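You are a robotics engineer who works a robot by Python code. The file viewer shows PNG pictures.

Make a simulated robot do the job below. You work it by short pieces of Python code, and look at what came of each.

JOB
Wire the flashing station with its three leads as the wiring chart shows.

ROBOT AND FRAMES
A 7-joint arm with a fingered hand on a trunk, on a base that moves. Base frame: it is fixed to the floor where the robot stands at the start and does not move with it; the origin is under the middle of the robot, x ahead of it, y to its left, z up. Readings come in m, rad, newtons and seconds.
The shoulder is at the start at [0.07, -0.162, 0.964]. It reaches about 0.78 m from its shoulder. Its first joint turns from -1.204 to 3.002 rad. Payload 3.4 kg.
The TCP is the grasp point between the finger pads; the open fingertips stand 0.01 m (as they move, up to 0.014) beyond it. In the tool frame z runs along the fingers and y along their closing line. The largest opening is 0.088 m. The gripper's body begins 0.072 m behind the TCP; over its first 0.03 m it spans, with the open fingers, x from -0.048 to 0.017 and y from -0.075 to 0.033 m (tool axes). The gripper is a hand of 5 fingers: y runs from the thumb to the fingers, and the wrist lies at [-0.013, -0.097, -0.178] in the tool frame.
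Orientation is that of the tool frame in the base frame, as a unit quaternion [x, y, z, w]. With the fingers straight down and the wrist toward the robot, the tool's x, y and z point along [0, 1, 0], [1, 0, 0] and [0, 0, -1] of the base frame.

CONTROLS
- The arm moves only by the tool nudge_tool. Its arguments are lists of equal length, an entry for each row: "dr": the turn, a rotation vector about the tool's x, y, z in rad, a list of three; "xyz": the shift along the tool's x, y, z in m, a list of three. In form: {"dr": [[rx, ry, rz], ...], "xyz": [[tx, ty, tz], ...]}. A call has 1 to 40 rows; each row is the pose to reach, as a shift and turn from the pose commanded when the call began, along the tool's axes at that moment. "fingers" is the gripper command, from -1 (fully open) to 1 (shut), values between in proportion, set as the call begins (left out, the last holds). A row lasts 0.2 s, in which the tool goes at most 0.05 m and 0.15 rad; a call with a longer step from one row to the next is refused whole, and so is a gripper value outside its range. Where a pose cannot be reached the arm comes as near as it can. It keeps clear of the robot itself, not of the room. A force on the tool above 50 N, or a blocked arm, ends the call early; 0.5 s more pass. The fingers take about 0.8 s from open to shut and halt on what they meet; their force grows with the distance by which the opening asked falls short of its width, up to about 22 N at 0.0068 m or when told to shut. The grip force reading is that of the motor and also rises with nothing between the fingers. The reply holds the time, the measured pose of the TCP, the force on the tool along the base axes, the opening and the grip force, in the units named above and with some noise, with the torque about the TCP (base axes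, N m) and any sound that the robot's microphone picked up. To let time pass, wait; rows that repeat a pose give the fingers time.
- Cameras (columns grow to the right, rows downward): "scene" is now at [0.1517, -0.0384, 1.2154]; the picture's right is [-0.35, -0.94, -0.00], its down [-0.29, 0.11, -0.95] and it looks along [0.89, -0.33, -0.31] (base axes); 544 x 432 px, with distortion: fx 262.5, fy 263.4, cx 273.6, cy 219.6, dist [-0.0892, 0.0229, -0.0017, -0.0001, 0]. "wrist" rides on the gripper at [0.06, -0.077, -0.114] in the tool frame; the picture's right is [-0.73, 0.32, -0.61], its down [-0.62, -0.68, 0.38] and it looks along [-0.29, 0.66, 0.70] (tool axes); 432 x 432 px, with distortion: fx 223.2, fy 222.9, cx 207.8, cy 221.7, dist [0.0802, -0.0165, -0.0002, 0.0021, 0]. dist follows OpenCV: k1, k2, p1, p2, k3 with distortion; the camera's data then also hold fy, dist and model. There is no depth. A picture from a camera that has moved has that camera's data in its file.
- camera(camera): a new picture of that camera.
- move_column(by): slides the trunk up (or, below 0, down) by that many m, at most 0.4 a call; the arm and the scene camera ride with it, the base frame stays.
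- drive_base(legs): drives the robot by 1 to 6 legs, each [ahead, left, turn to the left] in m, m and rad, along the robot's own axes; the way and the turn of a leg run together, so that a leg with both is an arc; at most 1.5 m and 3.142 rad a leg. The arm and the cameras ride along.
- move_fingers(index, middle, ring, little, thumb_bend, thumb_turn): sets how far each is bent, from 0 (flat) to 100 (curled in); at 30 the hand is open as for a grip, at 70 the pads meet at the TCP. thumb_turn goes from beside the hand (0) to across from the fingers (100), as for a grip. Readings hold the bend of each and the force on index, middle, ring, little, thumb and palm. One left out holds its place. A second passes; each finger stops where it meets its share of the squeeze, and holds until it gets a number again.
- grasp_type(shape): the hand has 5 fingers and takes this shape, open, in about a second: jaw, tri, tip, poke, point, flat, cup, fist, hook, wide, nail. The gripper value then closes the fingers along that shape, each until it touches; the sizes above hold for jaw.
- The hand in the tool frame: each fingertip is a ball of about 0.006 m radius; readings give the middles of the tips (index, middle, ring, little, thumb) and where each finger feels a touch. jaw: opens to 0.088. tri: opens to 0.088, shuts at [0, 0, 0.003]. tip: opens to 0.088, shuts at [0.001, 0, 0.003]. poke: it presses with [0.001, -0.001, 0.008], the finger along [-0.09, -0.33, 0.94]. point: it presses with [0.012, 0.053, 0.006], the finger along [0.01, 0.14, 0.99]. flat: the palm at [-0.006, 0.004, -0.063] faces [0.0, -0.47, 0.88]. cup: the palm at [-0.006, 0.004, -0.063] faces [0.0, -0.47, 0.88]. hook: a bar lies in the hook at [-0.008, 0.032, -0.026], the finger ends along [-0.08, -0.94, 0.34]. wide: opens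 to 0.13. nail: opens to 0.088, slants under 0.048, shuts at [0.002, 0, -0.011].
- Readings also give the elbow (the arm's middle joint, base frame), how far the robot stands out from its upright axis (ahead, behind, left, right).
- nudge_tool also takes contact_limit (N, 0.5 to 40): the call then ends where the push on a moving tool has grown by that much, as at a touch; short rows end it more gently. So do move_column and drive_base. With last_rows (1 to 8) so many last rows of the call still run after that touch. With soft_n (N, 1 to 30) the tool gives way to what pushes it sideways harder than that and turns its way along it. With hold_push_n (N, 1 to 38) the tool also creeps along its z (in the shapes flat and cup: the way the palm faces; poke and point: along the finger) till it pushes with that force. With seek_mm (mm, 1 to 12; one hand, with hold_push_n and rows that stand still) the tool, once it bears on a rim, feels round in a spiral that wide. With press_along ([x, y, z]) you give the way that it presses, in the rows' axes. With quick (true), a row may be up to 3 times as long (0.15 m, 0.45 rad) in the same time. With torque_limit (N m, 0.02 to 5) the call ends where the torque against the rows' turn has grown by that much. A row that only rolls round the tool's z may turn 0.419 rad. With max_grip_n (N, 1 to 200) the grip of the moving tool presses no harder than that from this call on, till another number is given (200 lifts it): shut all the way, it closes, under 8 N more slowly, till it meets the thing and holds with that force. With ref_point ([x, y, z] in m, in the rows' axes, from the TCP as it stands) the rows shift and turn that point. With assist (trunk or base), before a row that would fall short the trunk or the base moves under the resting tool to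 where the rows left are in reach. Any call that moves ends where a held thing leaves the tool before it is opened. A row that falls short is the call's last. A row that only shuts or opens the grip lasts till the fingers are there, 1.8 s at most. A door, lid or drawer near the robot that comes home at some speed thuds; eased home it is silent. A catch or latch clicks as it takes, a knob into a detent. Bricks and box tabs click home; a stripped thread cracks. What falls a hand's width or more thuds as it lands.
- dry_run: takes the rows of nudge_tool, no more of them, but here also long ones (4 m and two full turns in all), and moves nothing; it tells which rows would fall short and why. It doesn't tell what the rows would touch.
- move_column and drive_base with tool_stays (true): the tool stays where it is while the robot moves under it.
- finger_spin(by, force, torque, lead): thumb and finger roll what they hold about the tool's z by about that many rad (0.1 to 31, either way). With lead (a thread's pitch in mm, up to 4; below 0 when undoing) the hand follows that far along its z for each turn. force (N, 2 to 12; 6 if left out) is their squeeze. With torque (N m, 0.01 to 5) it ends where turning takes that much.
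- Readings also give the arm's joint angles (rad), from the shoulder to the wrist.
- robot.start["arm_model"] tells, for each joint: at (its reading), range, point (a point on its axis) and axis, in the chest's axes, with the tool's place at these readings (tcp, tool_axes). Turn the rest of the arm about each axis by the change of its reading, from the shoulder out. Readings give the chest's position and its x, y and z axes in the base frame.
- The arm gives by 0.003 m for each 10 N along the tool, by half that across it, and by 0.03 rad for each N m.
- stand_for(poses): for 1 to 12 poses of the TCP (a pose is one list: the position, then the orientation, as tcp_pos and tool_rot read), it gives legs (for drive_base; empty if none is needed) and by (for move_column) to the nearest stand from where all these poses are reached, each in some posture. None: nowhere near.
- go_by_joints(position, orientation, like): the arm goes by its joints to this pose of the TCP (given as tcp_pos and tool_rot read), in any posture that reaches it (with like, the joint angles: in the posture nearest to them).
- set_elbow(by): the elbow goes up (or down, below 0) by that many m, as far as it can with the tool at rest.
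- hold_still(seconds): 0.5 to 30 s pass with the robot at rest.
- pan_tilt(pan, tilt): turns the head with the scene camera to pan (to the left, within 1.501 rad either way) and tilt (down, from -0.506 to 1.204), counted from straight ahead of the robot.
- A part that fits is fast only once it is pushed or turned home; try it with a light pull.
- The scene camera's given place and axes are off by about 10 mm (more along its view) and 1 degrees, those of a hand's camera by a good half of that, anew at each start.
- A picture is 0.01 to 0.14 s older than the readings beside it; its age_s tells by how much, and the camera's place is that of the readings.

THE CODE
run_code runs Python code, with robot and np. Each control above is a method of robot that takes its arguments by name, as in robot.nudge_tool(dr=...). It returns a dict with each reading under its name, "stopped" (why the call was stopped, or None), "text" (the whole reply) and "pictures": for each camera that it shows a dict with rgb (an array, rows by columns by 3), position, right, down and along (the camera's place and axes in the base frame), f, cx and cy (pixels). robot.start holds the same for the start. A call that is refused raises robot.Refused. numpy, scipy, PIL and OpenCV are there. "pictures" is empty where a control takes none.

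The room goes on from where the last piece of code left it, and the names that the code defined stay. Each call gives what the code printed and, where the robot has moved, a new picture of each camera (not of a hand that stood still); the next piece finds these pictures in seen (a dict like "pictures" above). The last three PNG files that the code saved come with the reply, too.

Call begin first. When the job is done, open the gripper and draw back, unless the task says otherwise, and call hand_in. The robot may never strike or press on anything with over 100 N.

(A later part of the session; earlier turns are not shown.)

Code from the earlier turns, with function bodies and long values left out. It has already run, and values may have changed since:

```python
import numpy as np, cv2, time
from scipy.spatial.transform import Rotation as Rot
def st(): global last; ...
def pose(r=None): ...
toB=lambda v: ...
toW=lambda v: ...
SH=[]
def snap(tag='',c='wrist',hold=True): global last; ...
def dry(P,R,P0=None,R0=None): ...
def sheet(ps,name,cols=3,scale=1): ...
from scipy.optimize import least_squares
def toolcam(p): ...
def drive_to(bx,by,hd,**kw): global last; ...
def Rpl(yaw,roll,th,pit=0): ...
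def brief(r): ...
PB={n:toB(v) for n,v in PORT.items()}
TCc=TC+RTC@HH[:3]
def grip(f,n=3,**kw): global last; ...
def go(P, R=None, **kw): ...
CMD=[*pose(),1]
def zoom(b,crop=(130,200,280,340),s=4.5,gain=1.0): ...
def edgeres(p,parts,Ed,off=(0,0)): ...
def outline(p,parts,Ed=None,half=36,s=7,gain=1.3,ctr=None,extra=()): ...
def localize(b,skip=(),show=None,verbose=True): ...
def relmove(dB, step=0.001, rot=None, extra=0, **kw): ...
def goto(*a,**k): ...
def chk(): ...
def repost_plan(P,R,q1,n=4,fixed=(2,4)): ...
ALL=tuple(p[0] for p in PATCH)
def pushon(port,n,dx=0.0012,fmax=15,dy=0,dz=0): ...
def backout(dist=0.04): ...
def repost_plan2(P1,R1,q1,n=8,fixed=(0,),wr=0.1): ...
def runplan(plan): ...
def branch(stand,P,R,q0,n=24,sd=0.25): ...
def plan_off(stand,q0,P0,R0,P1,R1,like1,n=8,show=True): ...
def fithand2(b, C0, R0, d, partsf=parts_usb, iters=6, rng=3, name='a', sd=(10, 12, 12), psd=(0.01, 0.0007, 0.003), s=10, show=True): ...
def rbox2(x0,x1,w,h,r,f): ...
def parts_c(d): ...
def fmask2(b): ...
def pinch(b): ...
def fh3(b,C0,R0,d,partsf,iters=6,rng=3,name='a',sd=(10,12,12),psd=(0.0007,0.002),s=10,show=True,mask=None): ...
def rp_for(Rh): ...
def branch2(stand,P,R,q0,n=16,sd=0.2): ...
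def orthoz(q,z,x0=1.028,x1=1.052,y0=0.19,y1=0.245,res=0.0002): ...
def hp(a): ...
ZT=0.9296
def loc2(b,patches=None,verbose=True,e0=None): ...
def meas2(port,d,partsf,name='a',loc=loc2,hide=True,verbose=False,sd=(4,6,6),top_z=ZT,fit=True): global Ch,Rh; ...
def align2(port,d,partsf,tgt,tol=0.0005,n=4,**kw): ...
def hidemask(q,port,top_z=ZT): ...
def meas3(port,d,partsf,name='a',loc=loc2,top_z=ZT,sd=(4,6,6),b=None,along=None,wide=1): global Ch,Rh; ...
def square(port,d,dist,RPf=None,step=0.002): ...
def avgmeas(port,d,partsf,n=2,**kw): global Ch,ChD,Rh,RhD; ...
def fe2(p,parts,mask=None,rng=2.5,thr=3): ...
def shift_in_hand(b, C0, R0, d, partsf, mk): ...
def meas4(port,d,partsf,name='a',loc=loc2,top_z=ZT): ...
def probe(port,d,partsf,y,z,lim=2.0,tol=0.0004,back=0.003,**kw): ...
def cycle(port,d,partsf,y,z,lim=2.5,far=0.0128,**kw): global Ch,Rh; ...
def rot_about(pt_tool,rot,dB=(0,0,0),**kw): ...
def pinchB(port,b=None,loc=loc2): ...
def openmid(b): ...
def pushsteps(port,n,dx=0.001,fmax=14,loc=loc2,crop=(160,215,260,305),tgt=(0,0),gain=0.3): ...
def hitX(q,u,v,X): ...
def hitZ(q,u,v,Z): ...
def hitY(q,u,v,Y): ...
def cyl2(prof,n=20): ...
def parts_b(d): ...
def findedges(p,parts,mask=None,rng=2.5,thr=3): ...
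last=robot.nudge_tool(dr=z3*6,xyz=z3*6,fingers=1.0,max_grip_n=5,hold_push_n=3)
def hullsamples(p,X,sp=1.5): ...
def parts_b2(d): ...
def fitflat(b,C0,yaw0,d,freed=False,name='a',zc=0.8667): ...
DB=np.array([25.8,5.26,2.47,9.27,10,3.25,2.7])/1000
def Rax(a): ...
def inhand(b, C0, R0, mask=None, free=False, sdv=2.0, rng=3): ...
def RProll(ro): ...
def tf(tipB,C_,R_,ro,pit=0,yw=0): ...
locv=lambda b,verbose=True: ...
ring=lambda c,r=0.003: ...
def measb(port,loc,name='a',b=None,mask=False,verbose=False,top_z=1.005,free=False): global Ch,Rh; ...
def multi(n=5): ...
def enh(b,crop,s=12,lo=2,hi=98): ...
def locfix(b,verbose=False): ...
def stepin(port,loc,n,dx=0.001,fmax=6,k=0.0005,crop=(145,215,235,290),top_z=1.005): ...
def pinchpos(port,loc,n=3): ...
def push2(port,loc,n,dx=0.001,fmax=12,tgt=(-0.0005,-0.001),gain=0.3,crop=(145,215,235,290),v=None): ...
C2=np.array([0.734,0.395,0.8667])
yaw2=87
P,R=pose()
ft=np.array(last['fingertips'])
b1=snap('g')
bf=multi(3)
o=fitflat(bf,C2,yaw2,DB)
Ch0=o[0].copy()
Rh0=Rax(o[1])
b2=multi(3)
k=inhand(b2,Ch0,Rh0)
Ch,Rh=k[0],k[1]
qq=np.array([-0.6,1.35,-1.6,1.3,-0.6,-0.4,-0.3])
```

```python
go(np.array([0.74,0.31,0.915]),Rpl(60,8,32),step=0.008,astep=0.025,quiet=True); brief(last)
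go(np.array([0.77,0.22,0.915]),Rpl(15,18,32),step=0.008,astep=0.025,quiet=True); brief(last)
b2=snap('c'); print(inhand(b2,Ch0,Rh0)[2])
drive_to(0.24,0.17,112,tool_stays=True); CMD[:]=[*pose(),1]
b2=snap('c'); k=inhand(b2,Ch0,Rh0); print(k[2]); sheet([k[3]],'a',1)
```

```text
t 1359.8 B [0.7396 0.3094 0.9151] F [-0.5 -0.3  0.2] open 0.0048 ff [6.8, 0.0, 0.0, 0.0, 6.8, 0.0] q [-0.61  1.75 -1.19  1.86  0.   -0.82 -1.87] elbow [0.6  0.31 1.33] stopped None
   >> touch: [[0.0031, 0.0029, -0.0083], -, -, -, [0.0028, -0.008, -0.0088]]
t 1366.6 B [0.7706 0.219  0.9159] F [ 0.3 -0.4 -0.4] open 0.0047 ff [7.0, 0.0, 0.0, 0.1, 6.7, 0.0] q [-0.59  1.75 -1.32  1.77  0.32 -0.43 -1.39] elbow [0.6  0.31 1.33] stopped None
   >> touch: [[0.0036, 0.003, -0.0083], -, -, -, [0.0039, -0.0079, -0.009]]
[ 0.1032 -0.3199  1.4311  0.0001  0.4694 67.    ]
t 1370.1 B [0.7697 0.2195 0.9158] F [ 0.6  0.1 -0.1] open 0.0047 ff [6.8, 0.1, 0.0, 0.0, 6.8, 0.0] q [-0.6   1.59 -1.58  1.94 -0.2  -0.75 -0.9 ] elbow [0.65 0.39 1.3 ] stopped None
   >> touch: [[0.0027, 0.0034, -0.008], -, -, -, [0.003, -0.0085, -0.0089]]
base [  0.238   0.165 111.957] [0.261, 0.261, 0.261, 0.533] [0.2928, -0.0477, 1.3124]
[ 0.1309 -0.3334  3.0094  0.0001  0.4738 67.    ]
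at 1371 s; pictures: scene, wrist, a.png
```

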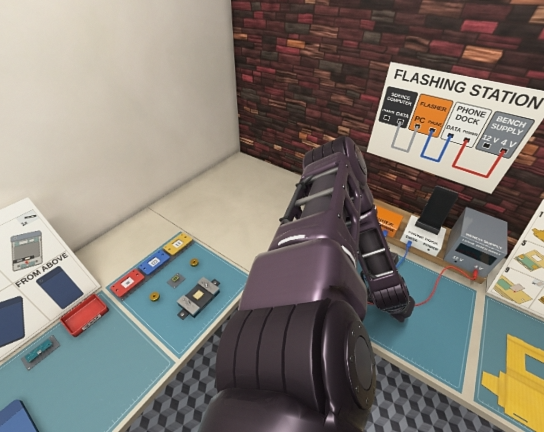

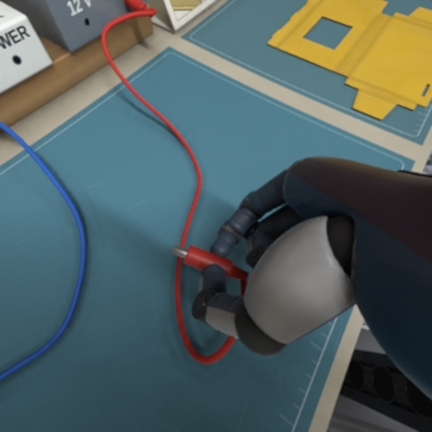

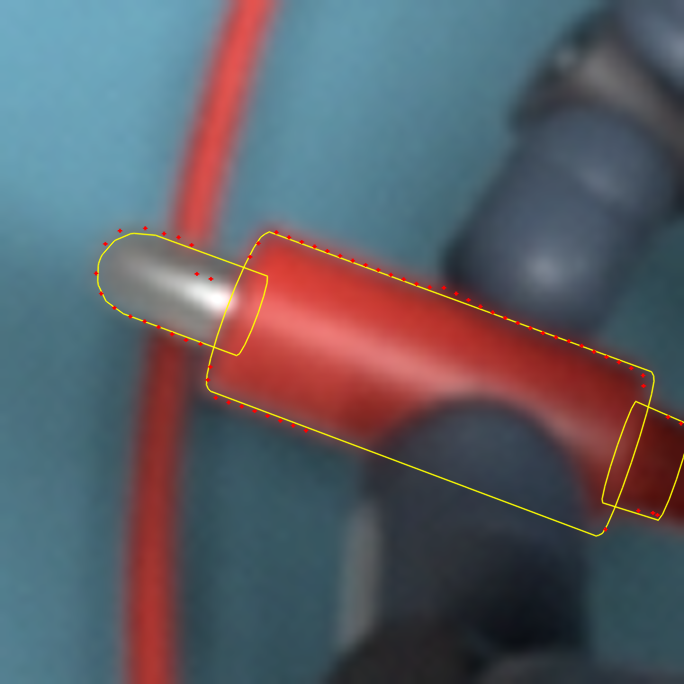

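```python
go(np.array([0.80,0.16,0.92]),Rpl(3,20,32),step=0.006,astep=0.025,quiet=True); brief(last)
drive_to(0.35,0.17,112,contact_limit=5); CMD[:]=[*pose(),1]
b2=snap('c'); k=inhand(b2,Ch0,Rh0); print(k[2]); Ch,Rh=k[0],k[1]
P_,R_=tf(PB['dp']+[-0.035,0,0],Ch,Rh,22); print(P_,dry(toW(P_),R_).split('\n')[0])
P2,R2=tf(PB['dp']+[0.005,0,0],Ch,Rh,22); print(branch2((0.35,0.17,112,1.312),P2,R2,qq),branch2((0.355,0.2,112,1.312),P2,R2,qq))
sheet([k[3]],'a',1)
```

```text
t 1373.4 B [0.8002 0.159  0.9196] F [ 0.   0.7 -0.2] open 0.0047 ff [6.7, 0.1, 0.0, 0.1, 6.8, 0.0] q [-0.69  1.51 -1.65  1.77 -0.44 -0.62 -0.43] elbow [0.66 0.38 1.28] stopped None
   >> touch: [[0.0031, 0.0029, -0.009], -, -, -, [0.0033, -0.0079, -0.0092]]
t 1376.5 B [0.9114 0.1634 0.9198] F [ 0.   0.4 -0.4] open 0.0047 ff [6.8, 0.0, 0.1, 0.0, 6.8, 0.0] q [-0.69  1.51 -1.65  1.77 -0.45 -0.62 -0.43] elbow [0.77 0.38 1.28] stopped None
   >> touch: [[0.0028, 0.0034, -0.0084], -, -, -, [0.0032, -0.0078, -0.0091]]
base [  0.352   0.172 111.786] [0.261, 0.263, 0.261, 0.531] [0.3769, -0.1219, 1.3115]
[ 0.3531 -0.2918  4.0401  0.      0.4137 69.    ]
[0.9691 0.1596 0.8969] every row is in reach
(np.float64(0.5847441495196529), array([-0.5672,  1.3221, -1.9146,  1.1603, -1.237 , -0.427 ,  0.5489]), array([0.7682, 0.346 , 1.2314])) (np.float64(0.5363508962208298), array([-0.6156,  1.2612, -1.9373,  1.1406, -1.1656, -0.4978,  0.5094]), array([0.7724, 0.3602, 1.2207]))
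at 1377 s; pictures: scene, wrist, a.png
```

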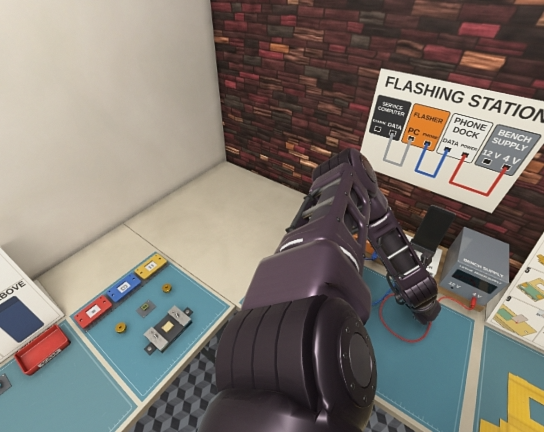

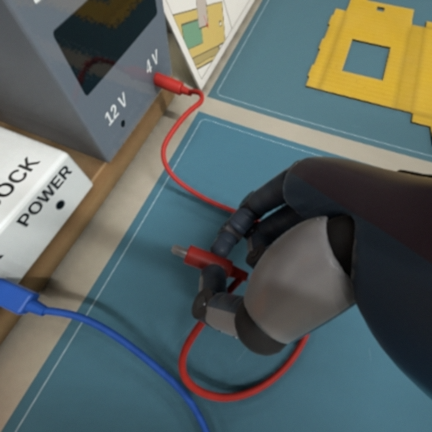

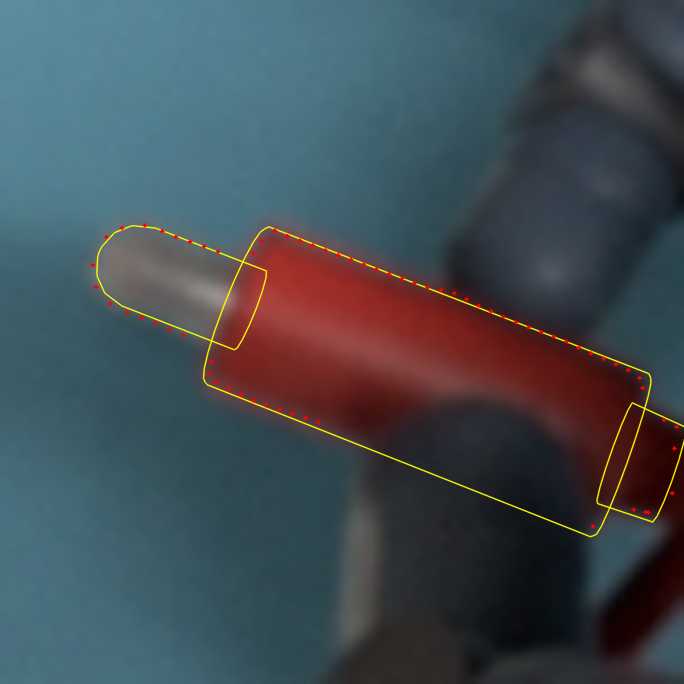

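```python
PIV=[0.85]
def inhand(b,C0,R0,mask=None,free=False,sdv=2.0,rng=3):
    tc=toolcam(b); m=fmask2(b)
    if mask is not None: m=m|mask
    pv=C0-R0[:,0]*0.015; v=pv-TCc; v/=np.linalg.norm(v); e1=R0[:,0]-v*(v@R0[:,0]); e1/=np.linalg.norm(e1); e2=np.cross(v,e1)
    PP=parts_b2(DB); cp=e2[1]/v[1]*PIV[0]
    def po(x):
        dR=Rot.from_rotvec((v*x[2]+e2*(x[3]+cp*x[2]))*50).as_matrix(); return pv+e1*x[0]+e2*x[1]+dR@(C0-pv),dR@R0
    def mk(x): C_,R_=po(x); return [C_+X@R_.T for X in PP]
    x=np.zeros(4)
    for it in range(7):
        Ed=fe2(tc,mk(x),m,rng if it<4 else 1.75)
        x=least_squares(lambda x:np.r_[edgeres(tc,mk(x),Ed)/0.4,np.degrees(x[3]*50)/(sdv if free else 0.01),x[:2]/0.003],x,x_scale=0.001,loss='soft_l1').x
    e=edgeres(tc,mk(x),Ed); C_,R_=po(x)
    return C_,R_,np.r_[x[:2]*1000,np.degrees(x[2:]*50),np.sqrt(np.mean(e**2)),len(e)],outline(tc,mk(x),Ed,half=38,s=9)
b2=multi(4)
for pv_ in (0,0.5,1.0,1.5):
    PIV[0]=pv_; k=inhand(b2,Ch0,Rh0); a=k[1][:,0]; print(pv_,np.round(k[2],2),'th',np.degrees(np.arctan2(a[2],a[0])),'ty',np.degrees(np.arcsin(a[1])))
PIV[0]=0.85; k=inhand(b2,Ch0,Rh0); Ch,Rh=k[0],k[1]
P_,R_=tf(PB['dp']+[-0.032,0,0],Ch,Rh,22)
go(P_,R_,step=0.005,astep=0.02,quiet=True,extra=2,contact_limit=3)
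off,b=measb('dp',loc2,verbose=True,top_z=ZT)
P,R,q=localize(b,skip=[n for n in ALL if n not in('dp','dpL','v12','v12L')]); print((toB(P+R@(Ch+Rh[:,0]*DB[3]))-PB['dp'])*1000)
```

```text
0 [ 0.48 -0.29  4.08  0.    0.4  69.  ] th 29.851654495404084 ty 0.3218869109891976
0.5 [ 0.42 -0.28  4.01  0.    0.38 71.  ] th 27.202744076249342 ty -1.4213829546229324
1.0 [ 0.43 -0.27  3.92  0.    0.35 72.  ] th 24.695442536204066 ty -3.101536041552044
1.5 [ 0.39 -0.28  3.87 -0.    0.39 71.  ] th 22.182033548133536 ty -4.707649693829522
top feat 2 [0.86 0.85] shift B [0.5 0.1 0.2] left [ 0.1  0.  -0.1 -0.1]
  tip-port [-30.2  -2.6   0.6] yaw -0.6 pitch 1.3 inhand [ 0.5 -0.3  4.7  0.   0.4 73. ] F [ 0.1  0.2 -0.1] ff 6.8,6.7 q [-0.8   1.4  -1.59  1.35 -1.23 -0.42  0.39]
feat [('dp', [1.0, 1.4], 0.88), ('dpL', [1.2, 0.4], 0.81), ('v12', [1.0, 0.8], 0.98), ('v12L', [0.8, 0.8], 0.94)] shift B [ 0.626  -0.1621  0.1515] left [ 0.  -0.7 -0.   0.4 -0.2 -0.1  0.1  0. ]
[-30.0525  -2.8596   0.536 ]
at 1381 s; pictures: scene, wrist, a.png
```

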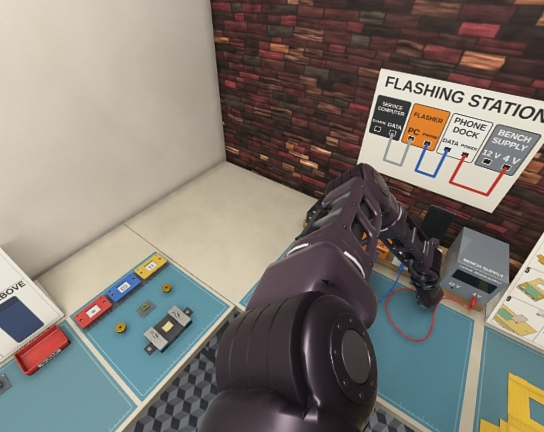

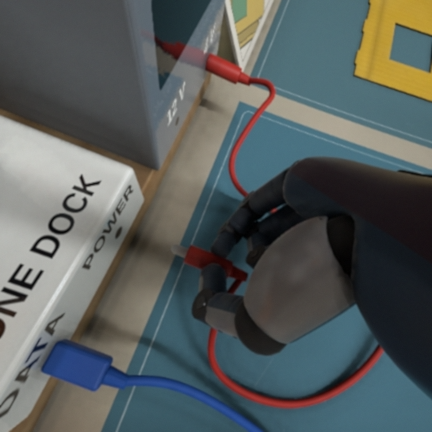

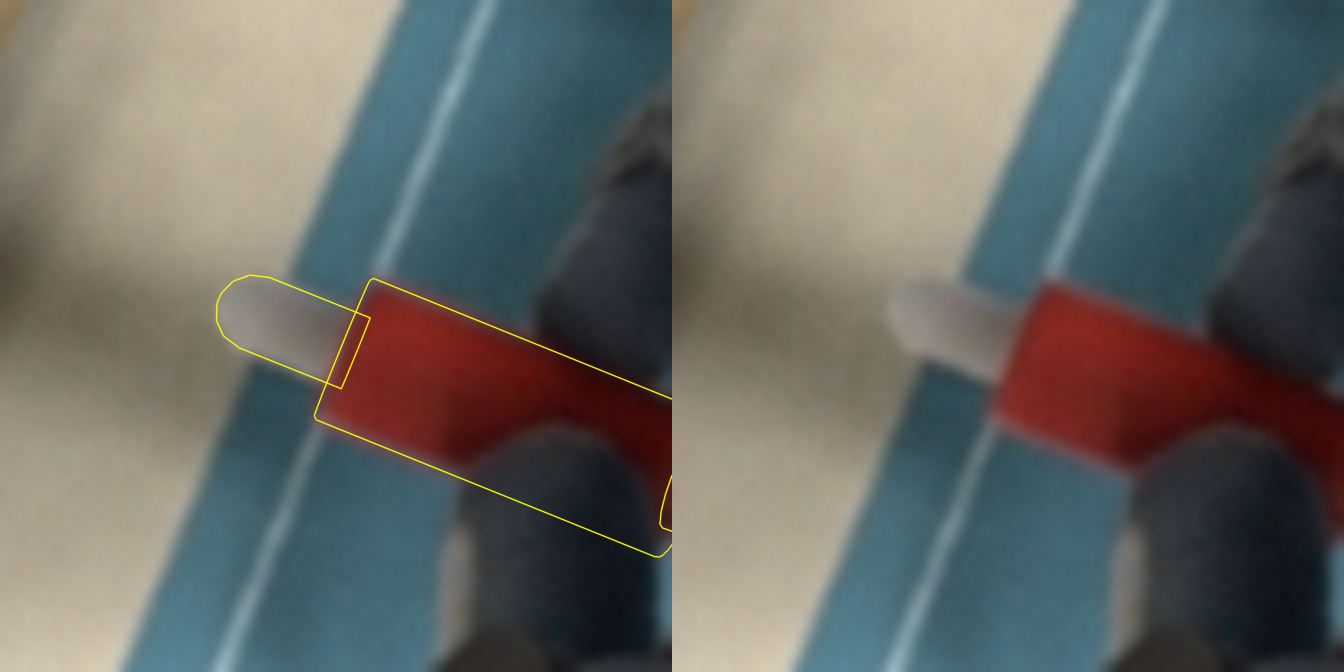

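```python
PIV[0]=1.0
off,b=measb('dp',loc2,name=None,top_z=ZT)
relmove(np.array([-0.011,0,0])-off,step=0.003,quiet=True,extra=2,contact_limit=3)
off,b=measb('dp',loc2,name=None,top_z=ZT,verbose=True)
P,R=pose(); a=toB(R@Rh[:,0]); pit=np.degrees(np.arcsin(a[2])); yw=np.degrees(np.arctan2(a[1],a[0]))
if max(abs(pit),abs(yw))>2: rot_about(Ch+Rh[:,0]*DB[3],[0,pit,-yw]); off,b=measb('dp',loc2,name=None,top_z=ZT)
relmove(np.array([-0.0035,0,0])-off,step=0.002,quiet=True,extra=2,contact_limit=3)
off,b=measb('dp',loc2,top_z=ZT,verbose=True,b=multi(3))
```

```text
tip-port [-30.3  -2.3   1.4] yaw -0.4 pitch 2.4 inhand [ 0.6 -0.3  4.7  0.   0.4 73. ] F [ 0.4 -0.2 -0.3] ff 6.7,6.7 q [-0.8   1.4  -1.59  1.35 -1.23 -0.42  0.39]
top feat 4 [0.97 0.95 0.78 0.84] shift B [ 0.9 -0.3 -0.9] left [-0.  -0.1 -0.  -0.1  0.   0.2 -0.  -0. ]
  tip-port [-10.7   0.9  -1.4] yaw -0.5 pitch 2.3 inhand [ 0.5 -0.3  4.7  0.   0.5 73. ] F [ 0.   0.1 -0.2] ff 6.7,6.8 q [-0.81  1.37 -1.59  1.23 -1.42 -0.4   0.61]
  tip-port [-10.7   0.4  -2.2] yaw -0.1 pitch 0.0 inhand [ 0.4 -0.4  4.7 -0.   0.5 70. ] F [-0.2  0.3  0.1] ff 6.8,6.7 q [-0.81  1.36 -1.61  1.2  -1.55 -0.44  0.72]
top feat 5 [0.98 0.98 0.95 0.73 0.8 ] shift B [ 0.  -0.2 -0.7] left [-0.   0.1  0.  -0.1  0.1 -0.1  0.   0.  -0.2  0.1]
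  tip-port [-3.1  0.1  0.7] yaw -0.1 pitch 0.1 inhand [ 0.4 -0.4  4.7 -0.   0.5 69. ] F [-0.1  0.1 -0.1] ff 6.8,6.7 q [-0.82  1.35 -1.62  1.16 -1.61 -0.45  0.79]
at 1388 s; pictures: scene, wrist, a.png
```

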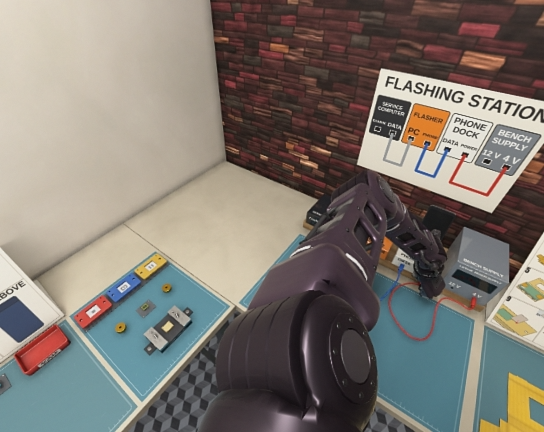

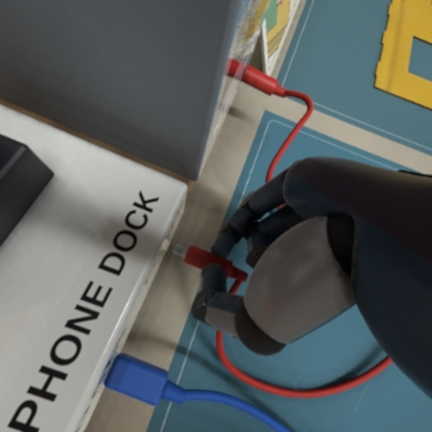

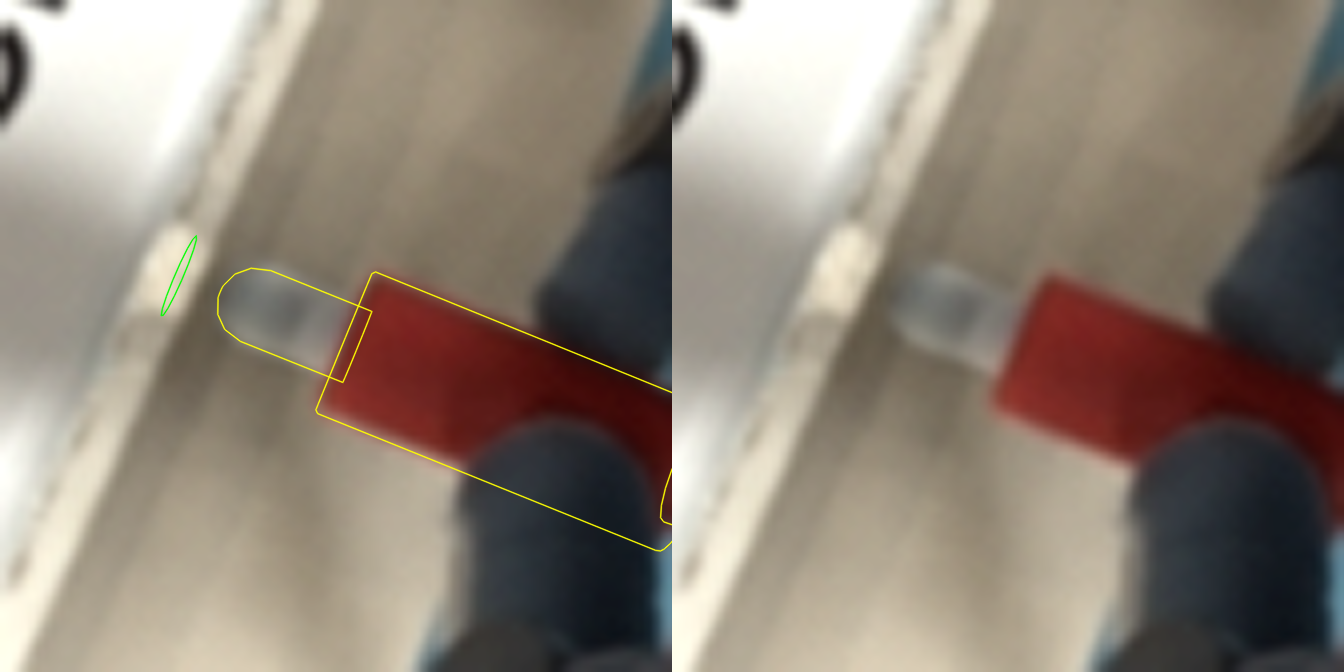

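```python
v0,F0=pinchpos('dp',loc2,3)
relmove([0.0005,0,-0.0005],step=0.001,quiet=True,extra=1)
relmove([0.008,0,0],step=0.0007,contact_limit=2.5,quiet=True); brief(last)
b=multi(3); off,b=measb('dp',loc2,b=b,mask=True,top_z=ZT); v,F=pinchpos('dp',loc2,2)
```

```text
top feat 5 [0.98 0.98 0.95 0.73 0.8 ] shift B [-0.  -0.3 -0.5] left [ 0.   0.   0.  -0.1  0.1 -0.  -0.   0.2 -0.1 -0.1]
top feat 5 [0.98 0.98 0.95 0.74 0.8 ] shift B [-0.1 -0.3 -0.7] left [-0.   0.1  0.  -0.1  0.1 -0.1  0.   0.  -0.1  0.1]
top feat 5 [0.98 0.98 0.95 0.74 0.81] shift B [-0.  -0.4 -0.5] left [ 0.1  0.1 -0.  -0.   0.  -0.2 -0.1  0.2 -0.1 -0.1]
touch-port [-27.6  -1.1   0.7] F [-0.2  0.   0.2] T [ 2.8  3.1 -8.   3.3 -8.  -9.4] tips [0.0031, 0.0062, -0.0097] [0.003, -0.0123, -0.0113] [6.8, 0.0, 0.1, 0.0, 6.8, 0.0]
t 1392.2 B [1.003  0.1609 0.8971] F [-1.4  1.3  0.5] open 0.0041 ff [10.0, 0.0, 0.0, 0.1, 11.0, 0.0] q [-0.81  1.34 -1.63  1.12 -1.66 -0.46  0.85] elbow [0.77 0.34 1.25] stopped stopped in row 11: the force on the tool changed by as much as was asked; the commanded pose now lies on the row's line, as far along as the tool got
   >> touch: [[0.001, 0.0031, -0.0067], -, -, -, [0.0037, -0.0082, -0.007]]
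   >> stopped in row 11: the force on the tool changed by as much as was asked; the commanded pose now lies on the row's line, as far along as the tool got
  tip-port [ 1.  -0.2 -1.4] yaw 1.7 pitch -4.5 inhand [ 0.1 -0.4  2.1 -0.   0.7 65. ] F [-1.4 -0.  -0.3] ff 7.8,6.9 q [-0.81  1.34 -1.63  1.12 -1.66 -0.46  0.85]
top feat 5 [0.98 0.98 0.95 0.74 0.81] shift B [ 0.9  0.3 -0.8] left [-0.   0.1 -0.  -0.   0.2 -0.3 -0.1  0.2 -0.1  0. ]
top feat 5 [0.98 0.98 0.95 0.74 0.81] shift B [ 0.9  0.3 -0.9] left [-0.1 -0.  -0.  -0.   0.2 -0.2 -0.   0.2 -0.   0.1]
touch-port [-22.   -0.8  -0.4] F [-1.4  0.1  0.4] T [ 3.7  2.8 -7.   2.9 -7.8 -8.2] tips [0.0037, 0.0061, -0.0105] [0.0027, -0.0116, -0.0109] [7.2, 0.1, 0.0, 0.0, 7.2, 0.0]
at 1394 s; pictures: scene, wrist, a.png
```

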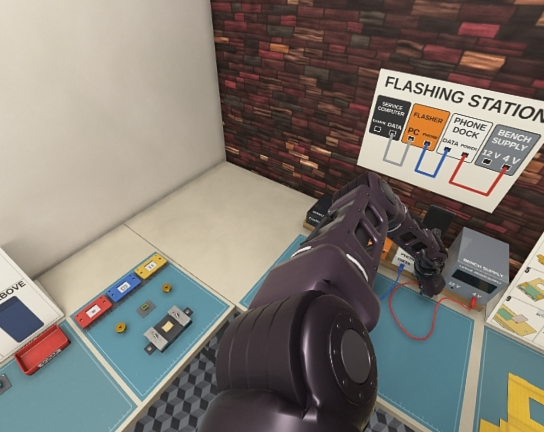

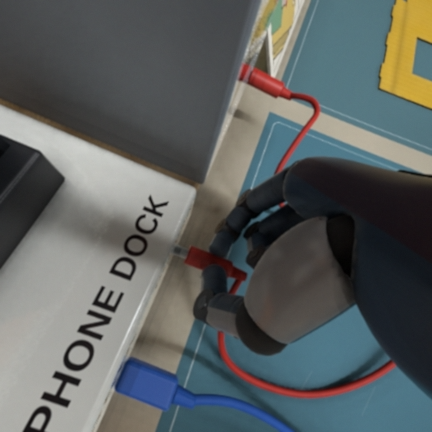

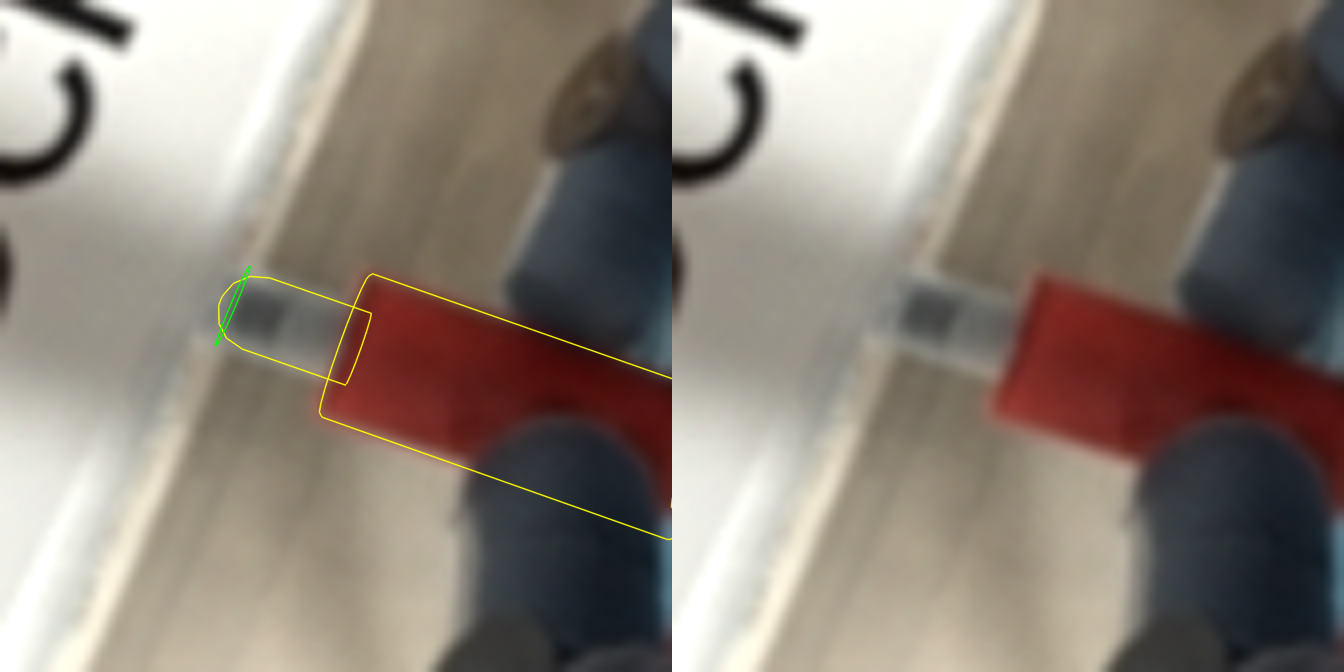

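```python
loc2q=lambda b,verbose=False: loc2(b,verbose=False)
h,v=push2('dp',loc2q,4,v=v,fmax=7,tgt=(-0.001,-0.0002))
off,b=measb('dp',loc2,b=multi(3),mask=True,top_z=ZT,name='b')
```

```text
touch-port [-21.6   0.9  -0.6] F [-2.2  1.9  0.7] T [ 0.8  2.3 -7.2  4.  -7.6 -7. ] tips [0.0029, 0.0066, -0.0098] [0.0027, -0.0118, -0.0109] [15.1, 0.1, 0.0, 0.1, 17.1, 0.0]
touch-port [-21.1   1.   -0.9] F [-4.   2.4  0.8] T [ 1.3  2.2 -6.6  3.8 -8.  -7. ] tips [0.0029, 0.0066, -0.0098] [0.0029, -0.0117, -0.0103] [15.4, 0.1, 0.1, 0.1, 17.2, 0.1]
touch-port [-20.9   0.2  -0.1] F [-4.9  2.6  0.8] T [ 1.3  2.3 -7.3  4.2 -8.1 -7.5] tips [0.0029, 0.0066, -0.0098] [0.0029, -0.0117, -0.0103] [15.5, 0.1, 0.0, 0.0, 17.5, 0.0]
touch-port [-20.5  -0.4  -0.5] F [-5.3  2.7  0.5] T [ 1.   2.2 -7.   4.1 -8.2 -7. ] tips [0.0029, 0.0066, -0.0098] [0.0029, -0.0117, -0.0103] [15.7, 0.0, 0.0, 0.1, 18.1, 0.0]
  tip-port [2.7 0.2 0.7] yaw 0.6 pitch -1.0 inhand [-0.6 -0.9  4.1  0.   0.8 66. ] F [-5.2  2.6  1. ] ff 15.7,18.1 q [-0.81  1.33 -1.63  1.1  -1.67 -0.47  0.87]
at 1402 s; pictures: scene, wrist, a.png, b.png
```

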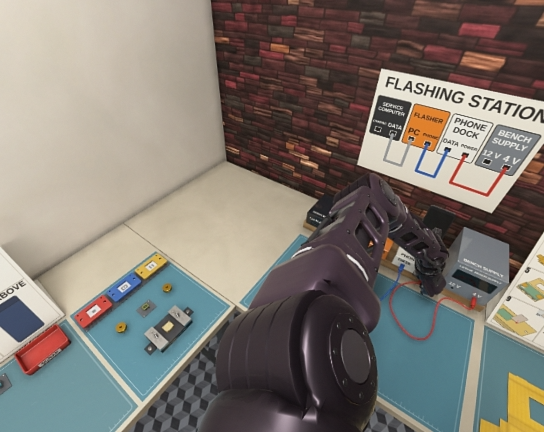

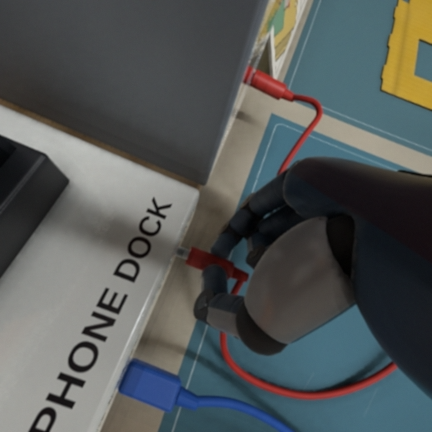

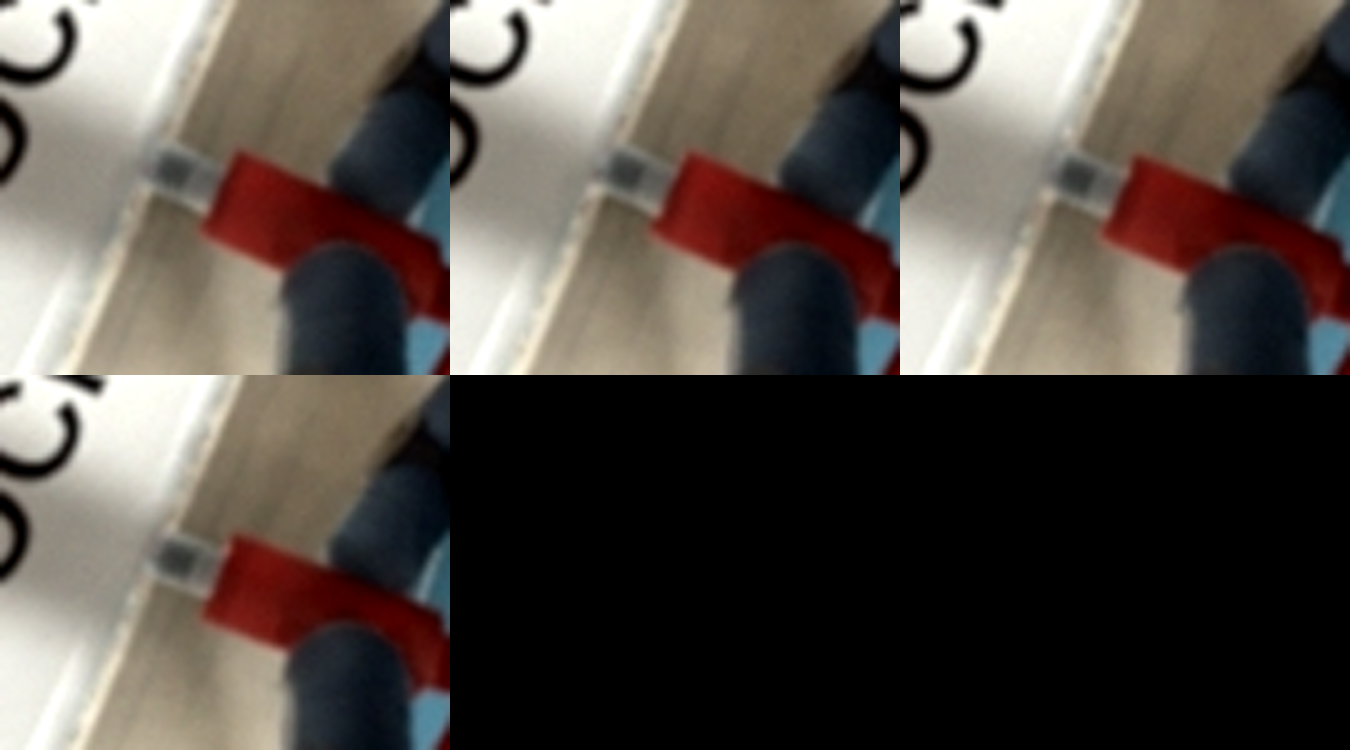

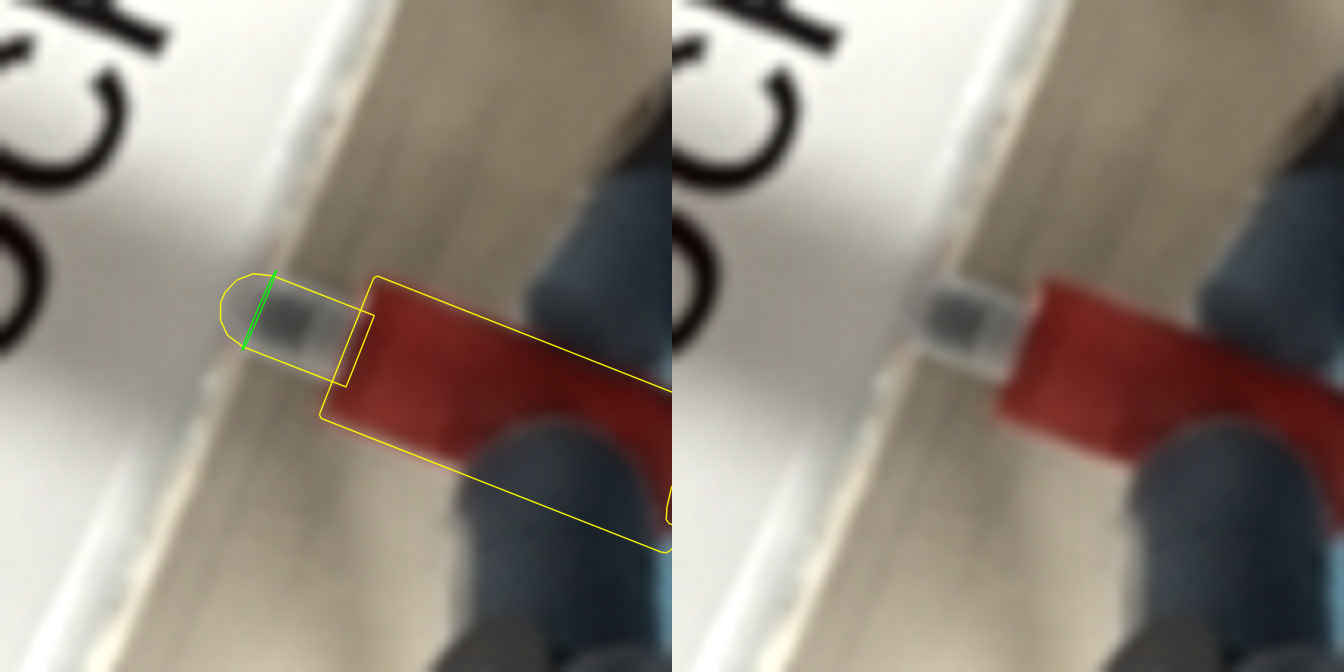

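```python
h,v=push2('dp',loc2q,5,v=v,fmax=12,tgt=(-0.0006,-0.0002))
off,b=measb('dp',loc2,b=multi(3),mask=True,top_z=ZT,name='b')
```

```text
touch-port [-19.5  -0.6  -0.4] F [-5.5  2.6  0.7] T [ 1.2  2.1 -6.9  4.1 -7.8 -6.7] tips [0.0029, 0.0066, -0.0098] [0.0029, -0.0117, -0.0103] [16.1, 0.1, 0.1, 0.1, 17.8, 0.0]
touch-port [-19.   -0.7  -0.2] F [-6.2  2.3  0.5] T [ 1.8  1.9 -6.8  3.4 -7.9 -7.2] tips [0.0029, 0.0066, -0.0098] [0.0029, -0.0117, -0.0103] [15.8, 0.1, 0.0, 0.0, 17.1, 0.1]
touch-port [-17.8  -0.3   0.1] F [-8.9  2.6  0.9] T [ 2.   1.9 -7.   4.  -8.1 -7.3] tips [0.0029, 0.0066, -0.0098] [0.0029, -0.0117, -0.0103] [15.8, 0.0, 0.0, 0.1, 17.0, 0.0]
touch-port [-17.2  -0.3  -0.2] F [-10.1   2.7   1.5] T [ 2.5  2.  -7.   3.6 -8.5 -7.6] tips [0.0029, 0.0066, -0.0098] [0.0029, -0.0117, -0.0103] [15.8, 0.1, 0.0, 0.0, 18.0, 0.0]
touch-port [-16.1   0.   -1.4] F [-11.    3.    1.7] T [ 1.6  1.8 -7.2  3.8 -8.1 -5.4] tips [0.0029, 0.0066, -0.0098] [0.0029, -0.0117, -0.0103] [16.3, 0.0, 0.0, 0.0, 18.3, 0.1]
  tip-port [5.2 0.5 0.1] yaw 0.7 pitch -1.5 inhand [-2.  -1.   3.8 -0.   0.9 60. ] F [-10.9   3.2   1.8] ff 16.2,18.2 q [-0.81  1.32 -1.65  1.06 -1.72 -0.48  0.93]
at 1412 s; pictures: scene, wrist, a.png, b.png
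```

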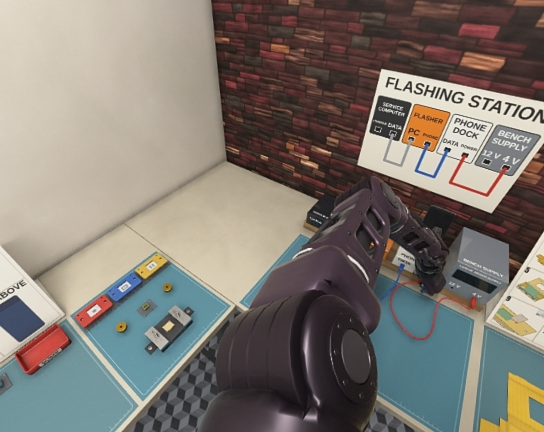

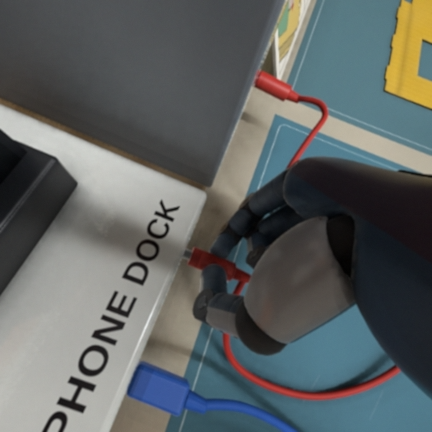

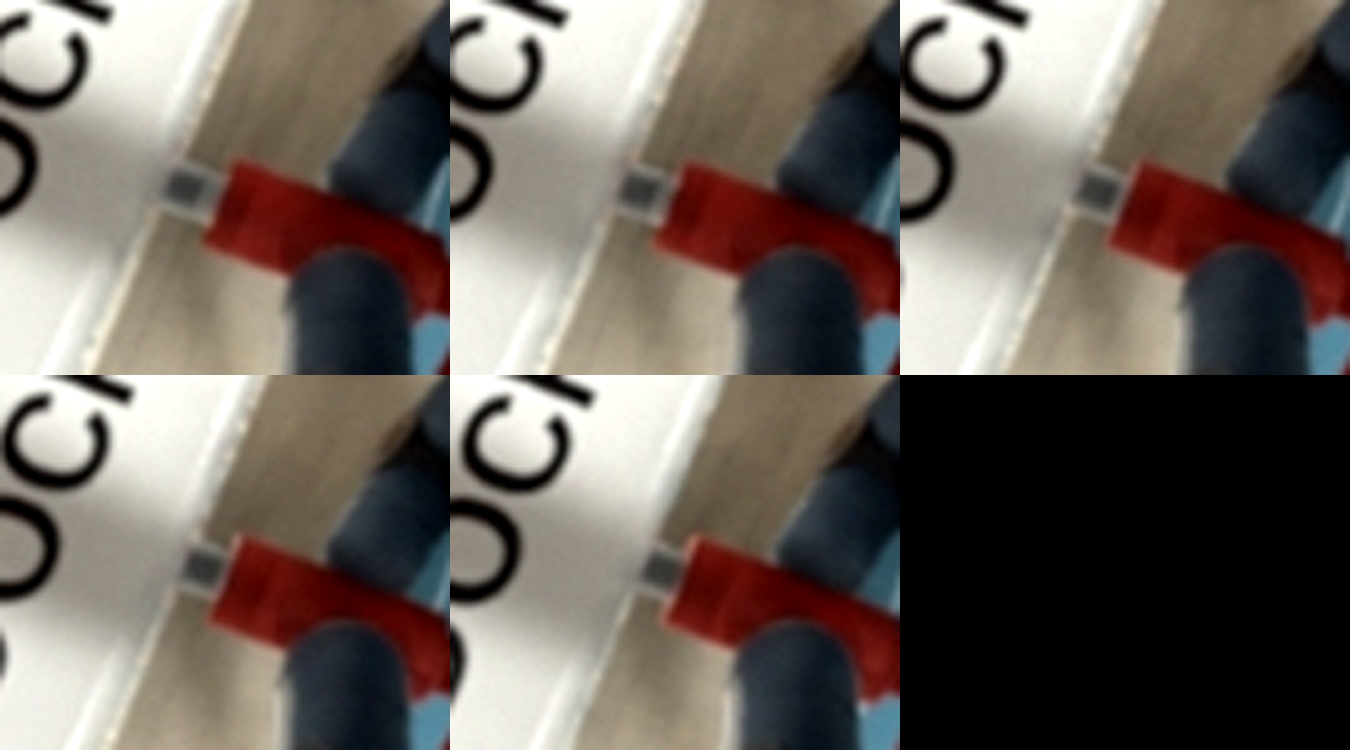

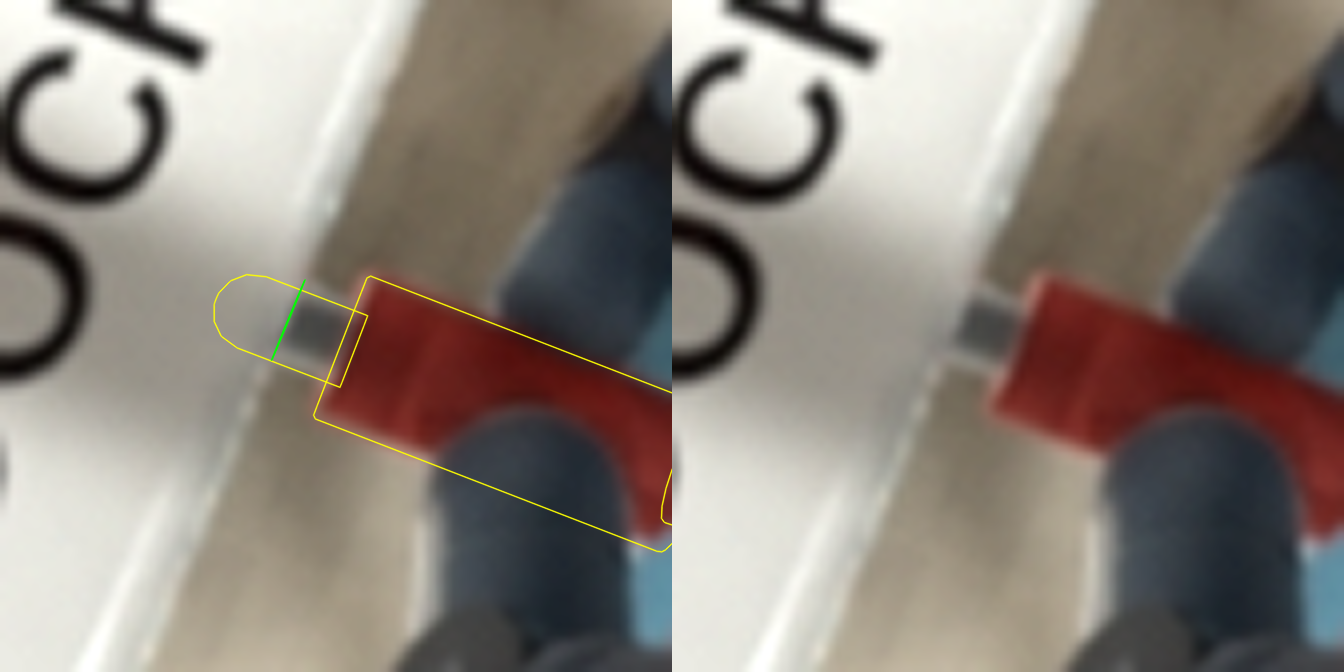

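```python
def push3(port,loc,n,dx=0.001,fmax=15,d=(0,0),crop=(145,215,235,290)):
    ims=[]; heard=False
    for i in range(n):
        r=goto(CMD[0]+toW([dx,d[0],d[1]]),CMD[1],step=0.0005,extra=1,quiet=True); tx=r['text']
        n0=len(SH); v,F=pinchpos(port,loc,1); tx+='\n'+'\n'.join(b['r']['text'] for b in SH[n0:]); ims.append(enh(SH[-1],crop,5))
        if 'heard' in tx: heard=True; print('HEARD',[l for l in tx.split('\n') if 'heard' in l]); break
        if -F[0]>fmax or np.abs(F[1:]).max()>5 or np.abs(v[1:]).max()>0.0035 or v[0]>-0.009: break
    sheet(ims[-6:],'a',3); return heard,v
h,v=push3('dp',loc2q,4,d=(0.0001,0.0002))
off,b=measb('dp',loc2,b=multi(3),mask=True,top_z=ZT,name='b')
```

```text
touch-port [-14.1  -0.7  -0.2] F [-8.6  2.8  1.2] T [ 1.9  2.8 -7.7  4.6 -8.1 -6.9] tips [0.0034, 0.0048, -0.0098] [0.0029, -0.0117, -0.0103] [16.0, 0.1, 0.0, 0.1, 17.7, 0.0]
touch-port [-13.9  -0.7   0.7] F [-8.9  2.2  0.8] T [ 2.4  2.2 -8.3  4.1 -7.8 -7.3] tips [0.0034, 0.0048, -0.0098] [0.0034, -0.0115, -0.0109] [16.1, 0.0, 0.0, 0.0, 17.2, 0.1]
   >> heard: snap
touch-port [-13.4  -0.2   0.6] F [-8.8  2.   0.3] T [ 1.7  2.  -8.3  3.9 -7.9 -6.6] tips [0.0034, 0.0048, -0.0098] [0.0034, -0.0115, -0.0109] [15.6, 0.0, 0.0, 0.0, 16.8, 0.1]
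HEARD ['heard: snap']
  tip-port [9.1 0.8 1. ] yaw 0.7 pitch -1.8 inhand [-1.2 -1.   3.7 -0.   0.7 44. ] F [-8.8  1.6  0.4] ff 15.5,16.8 q [-0.81  1.31 -1.66  1.05 -1.74 -0.48  0.95]
at 1417 s; pictures: scene, wrist, a.png, b.png
```

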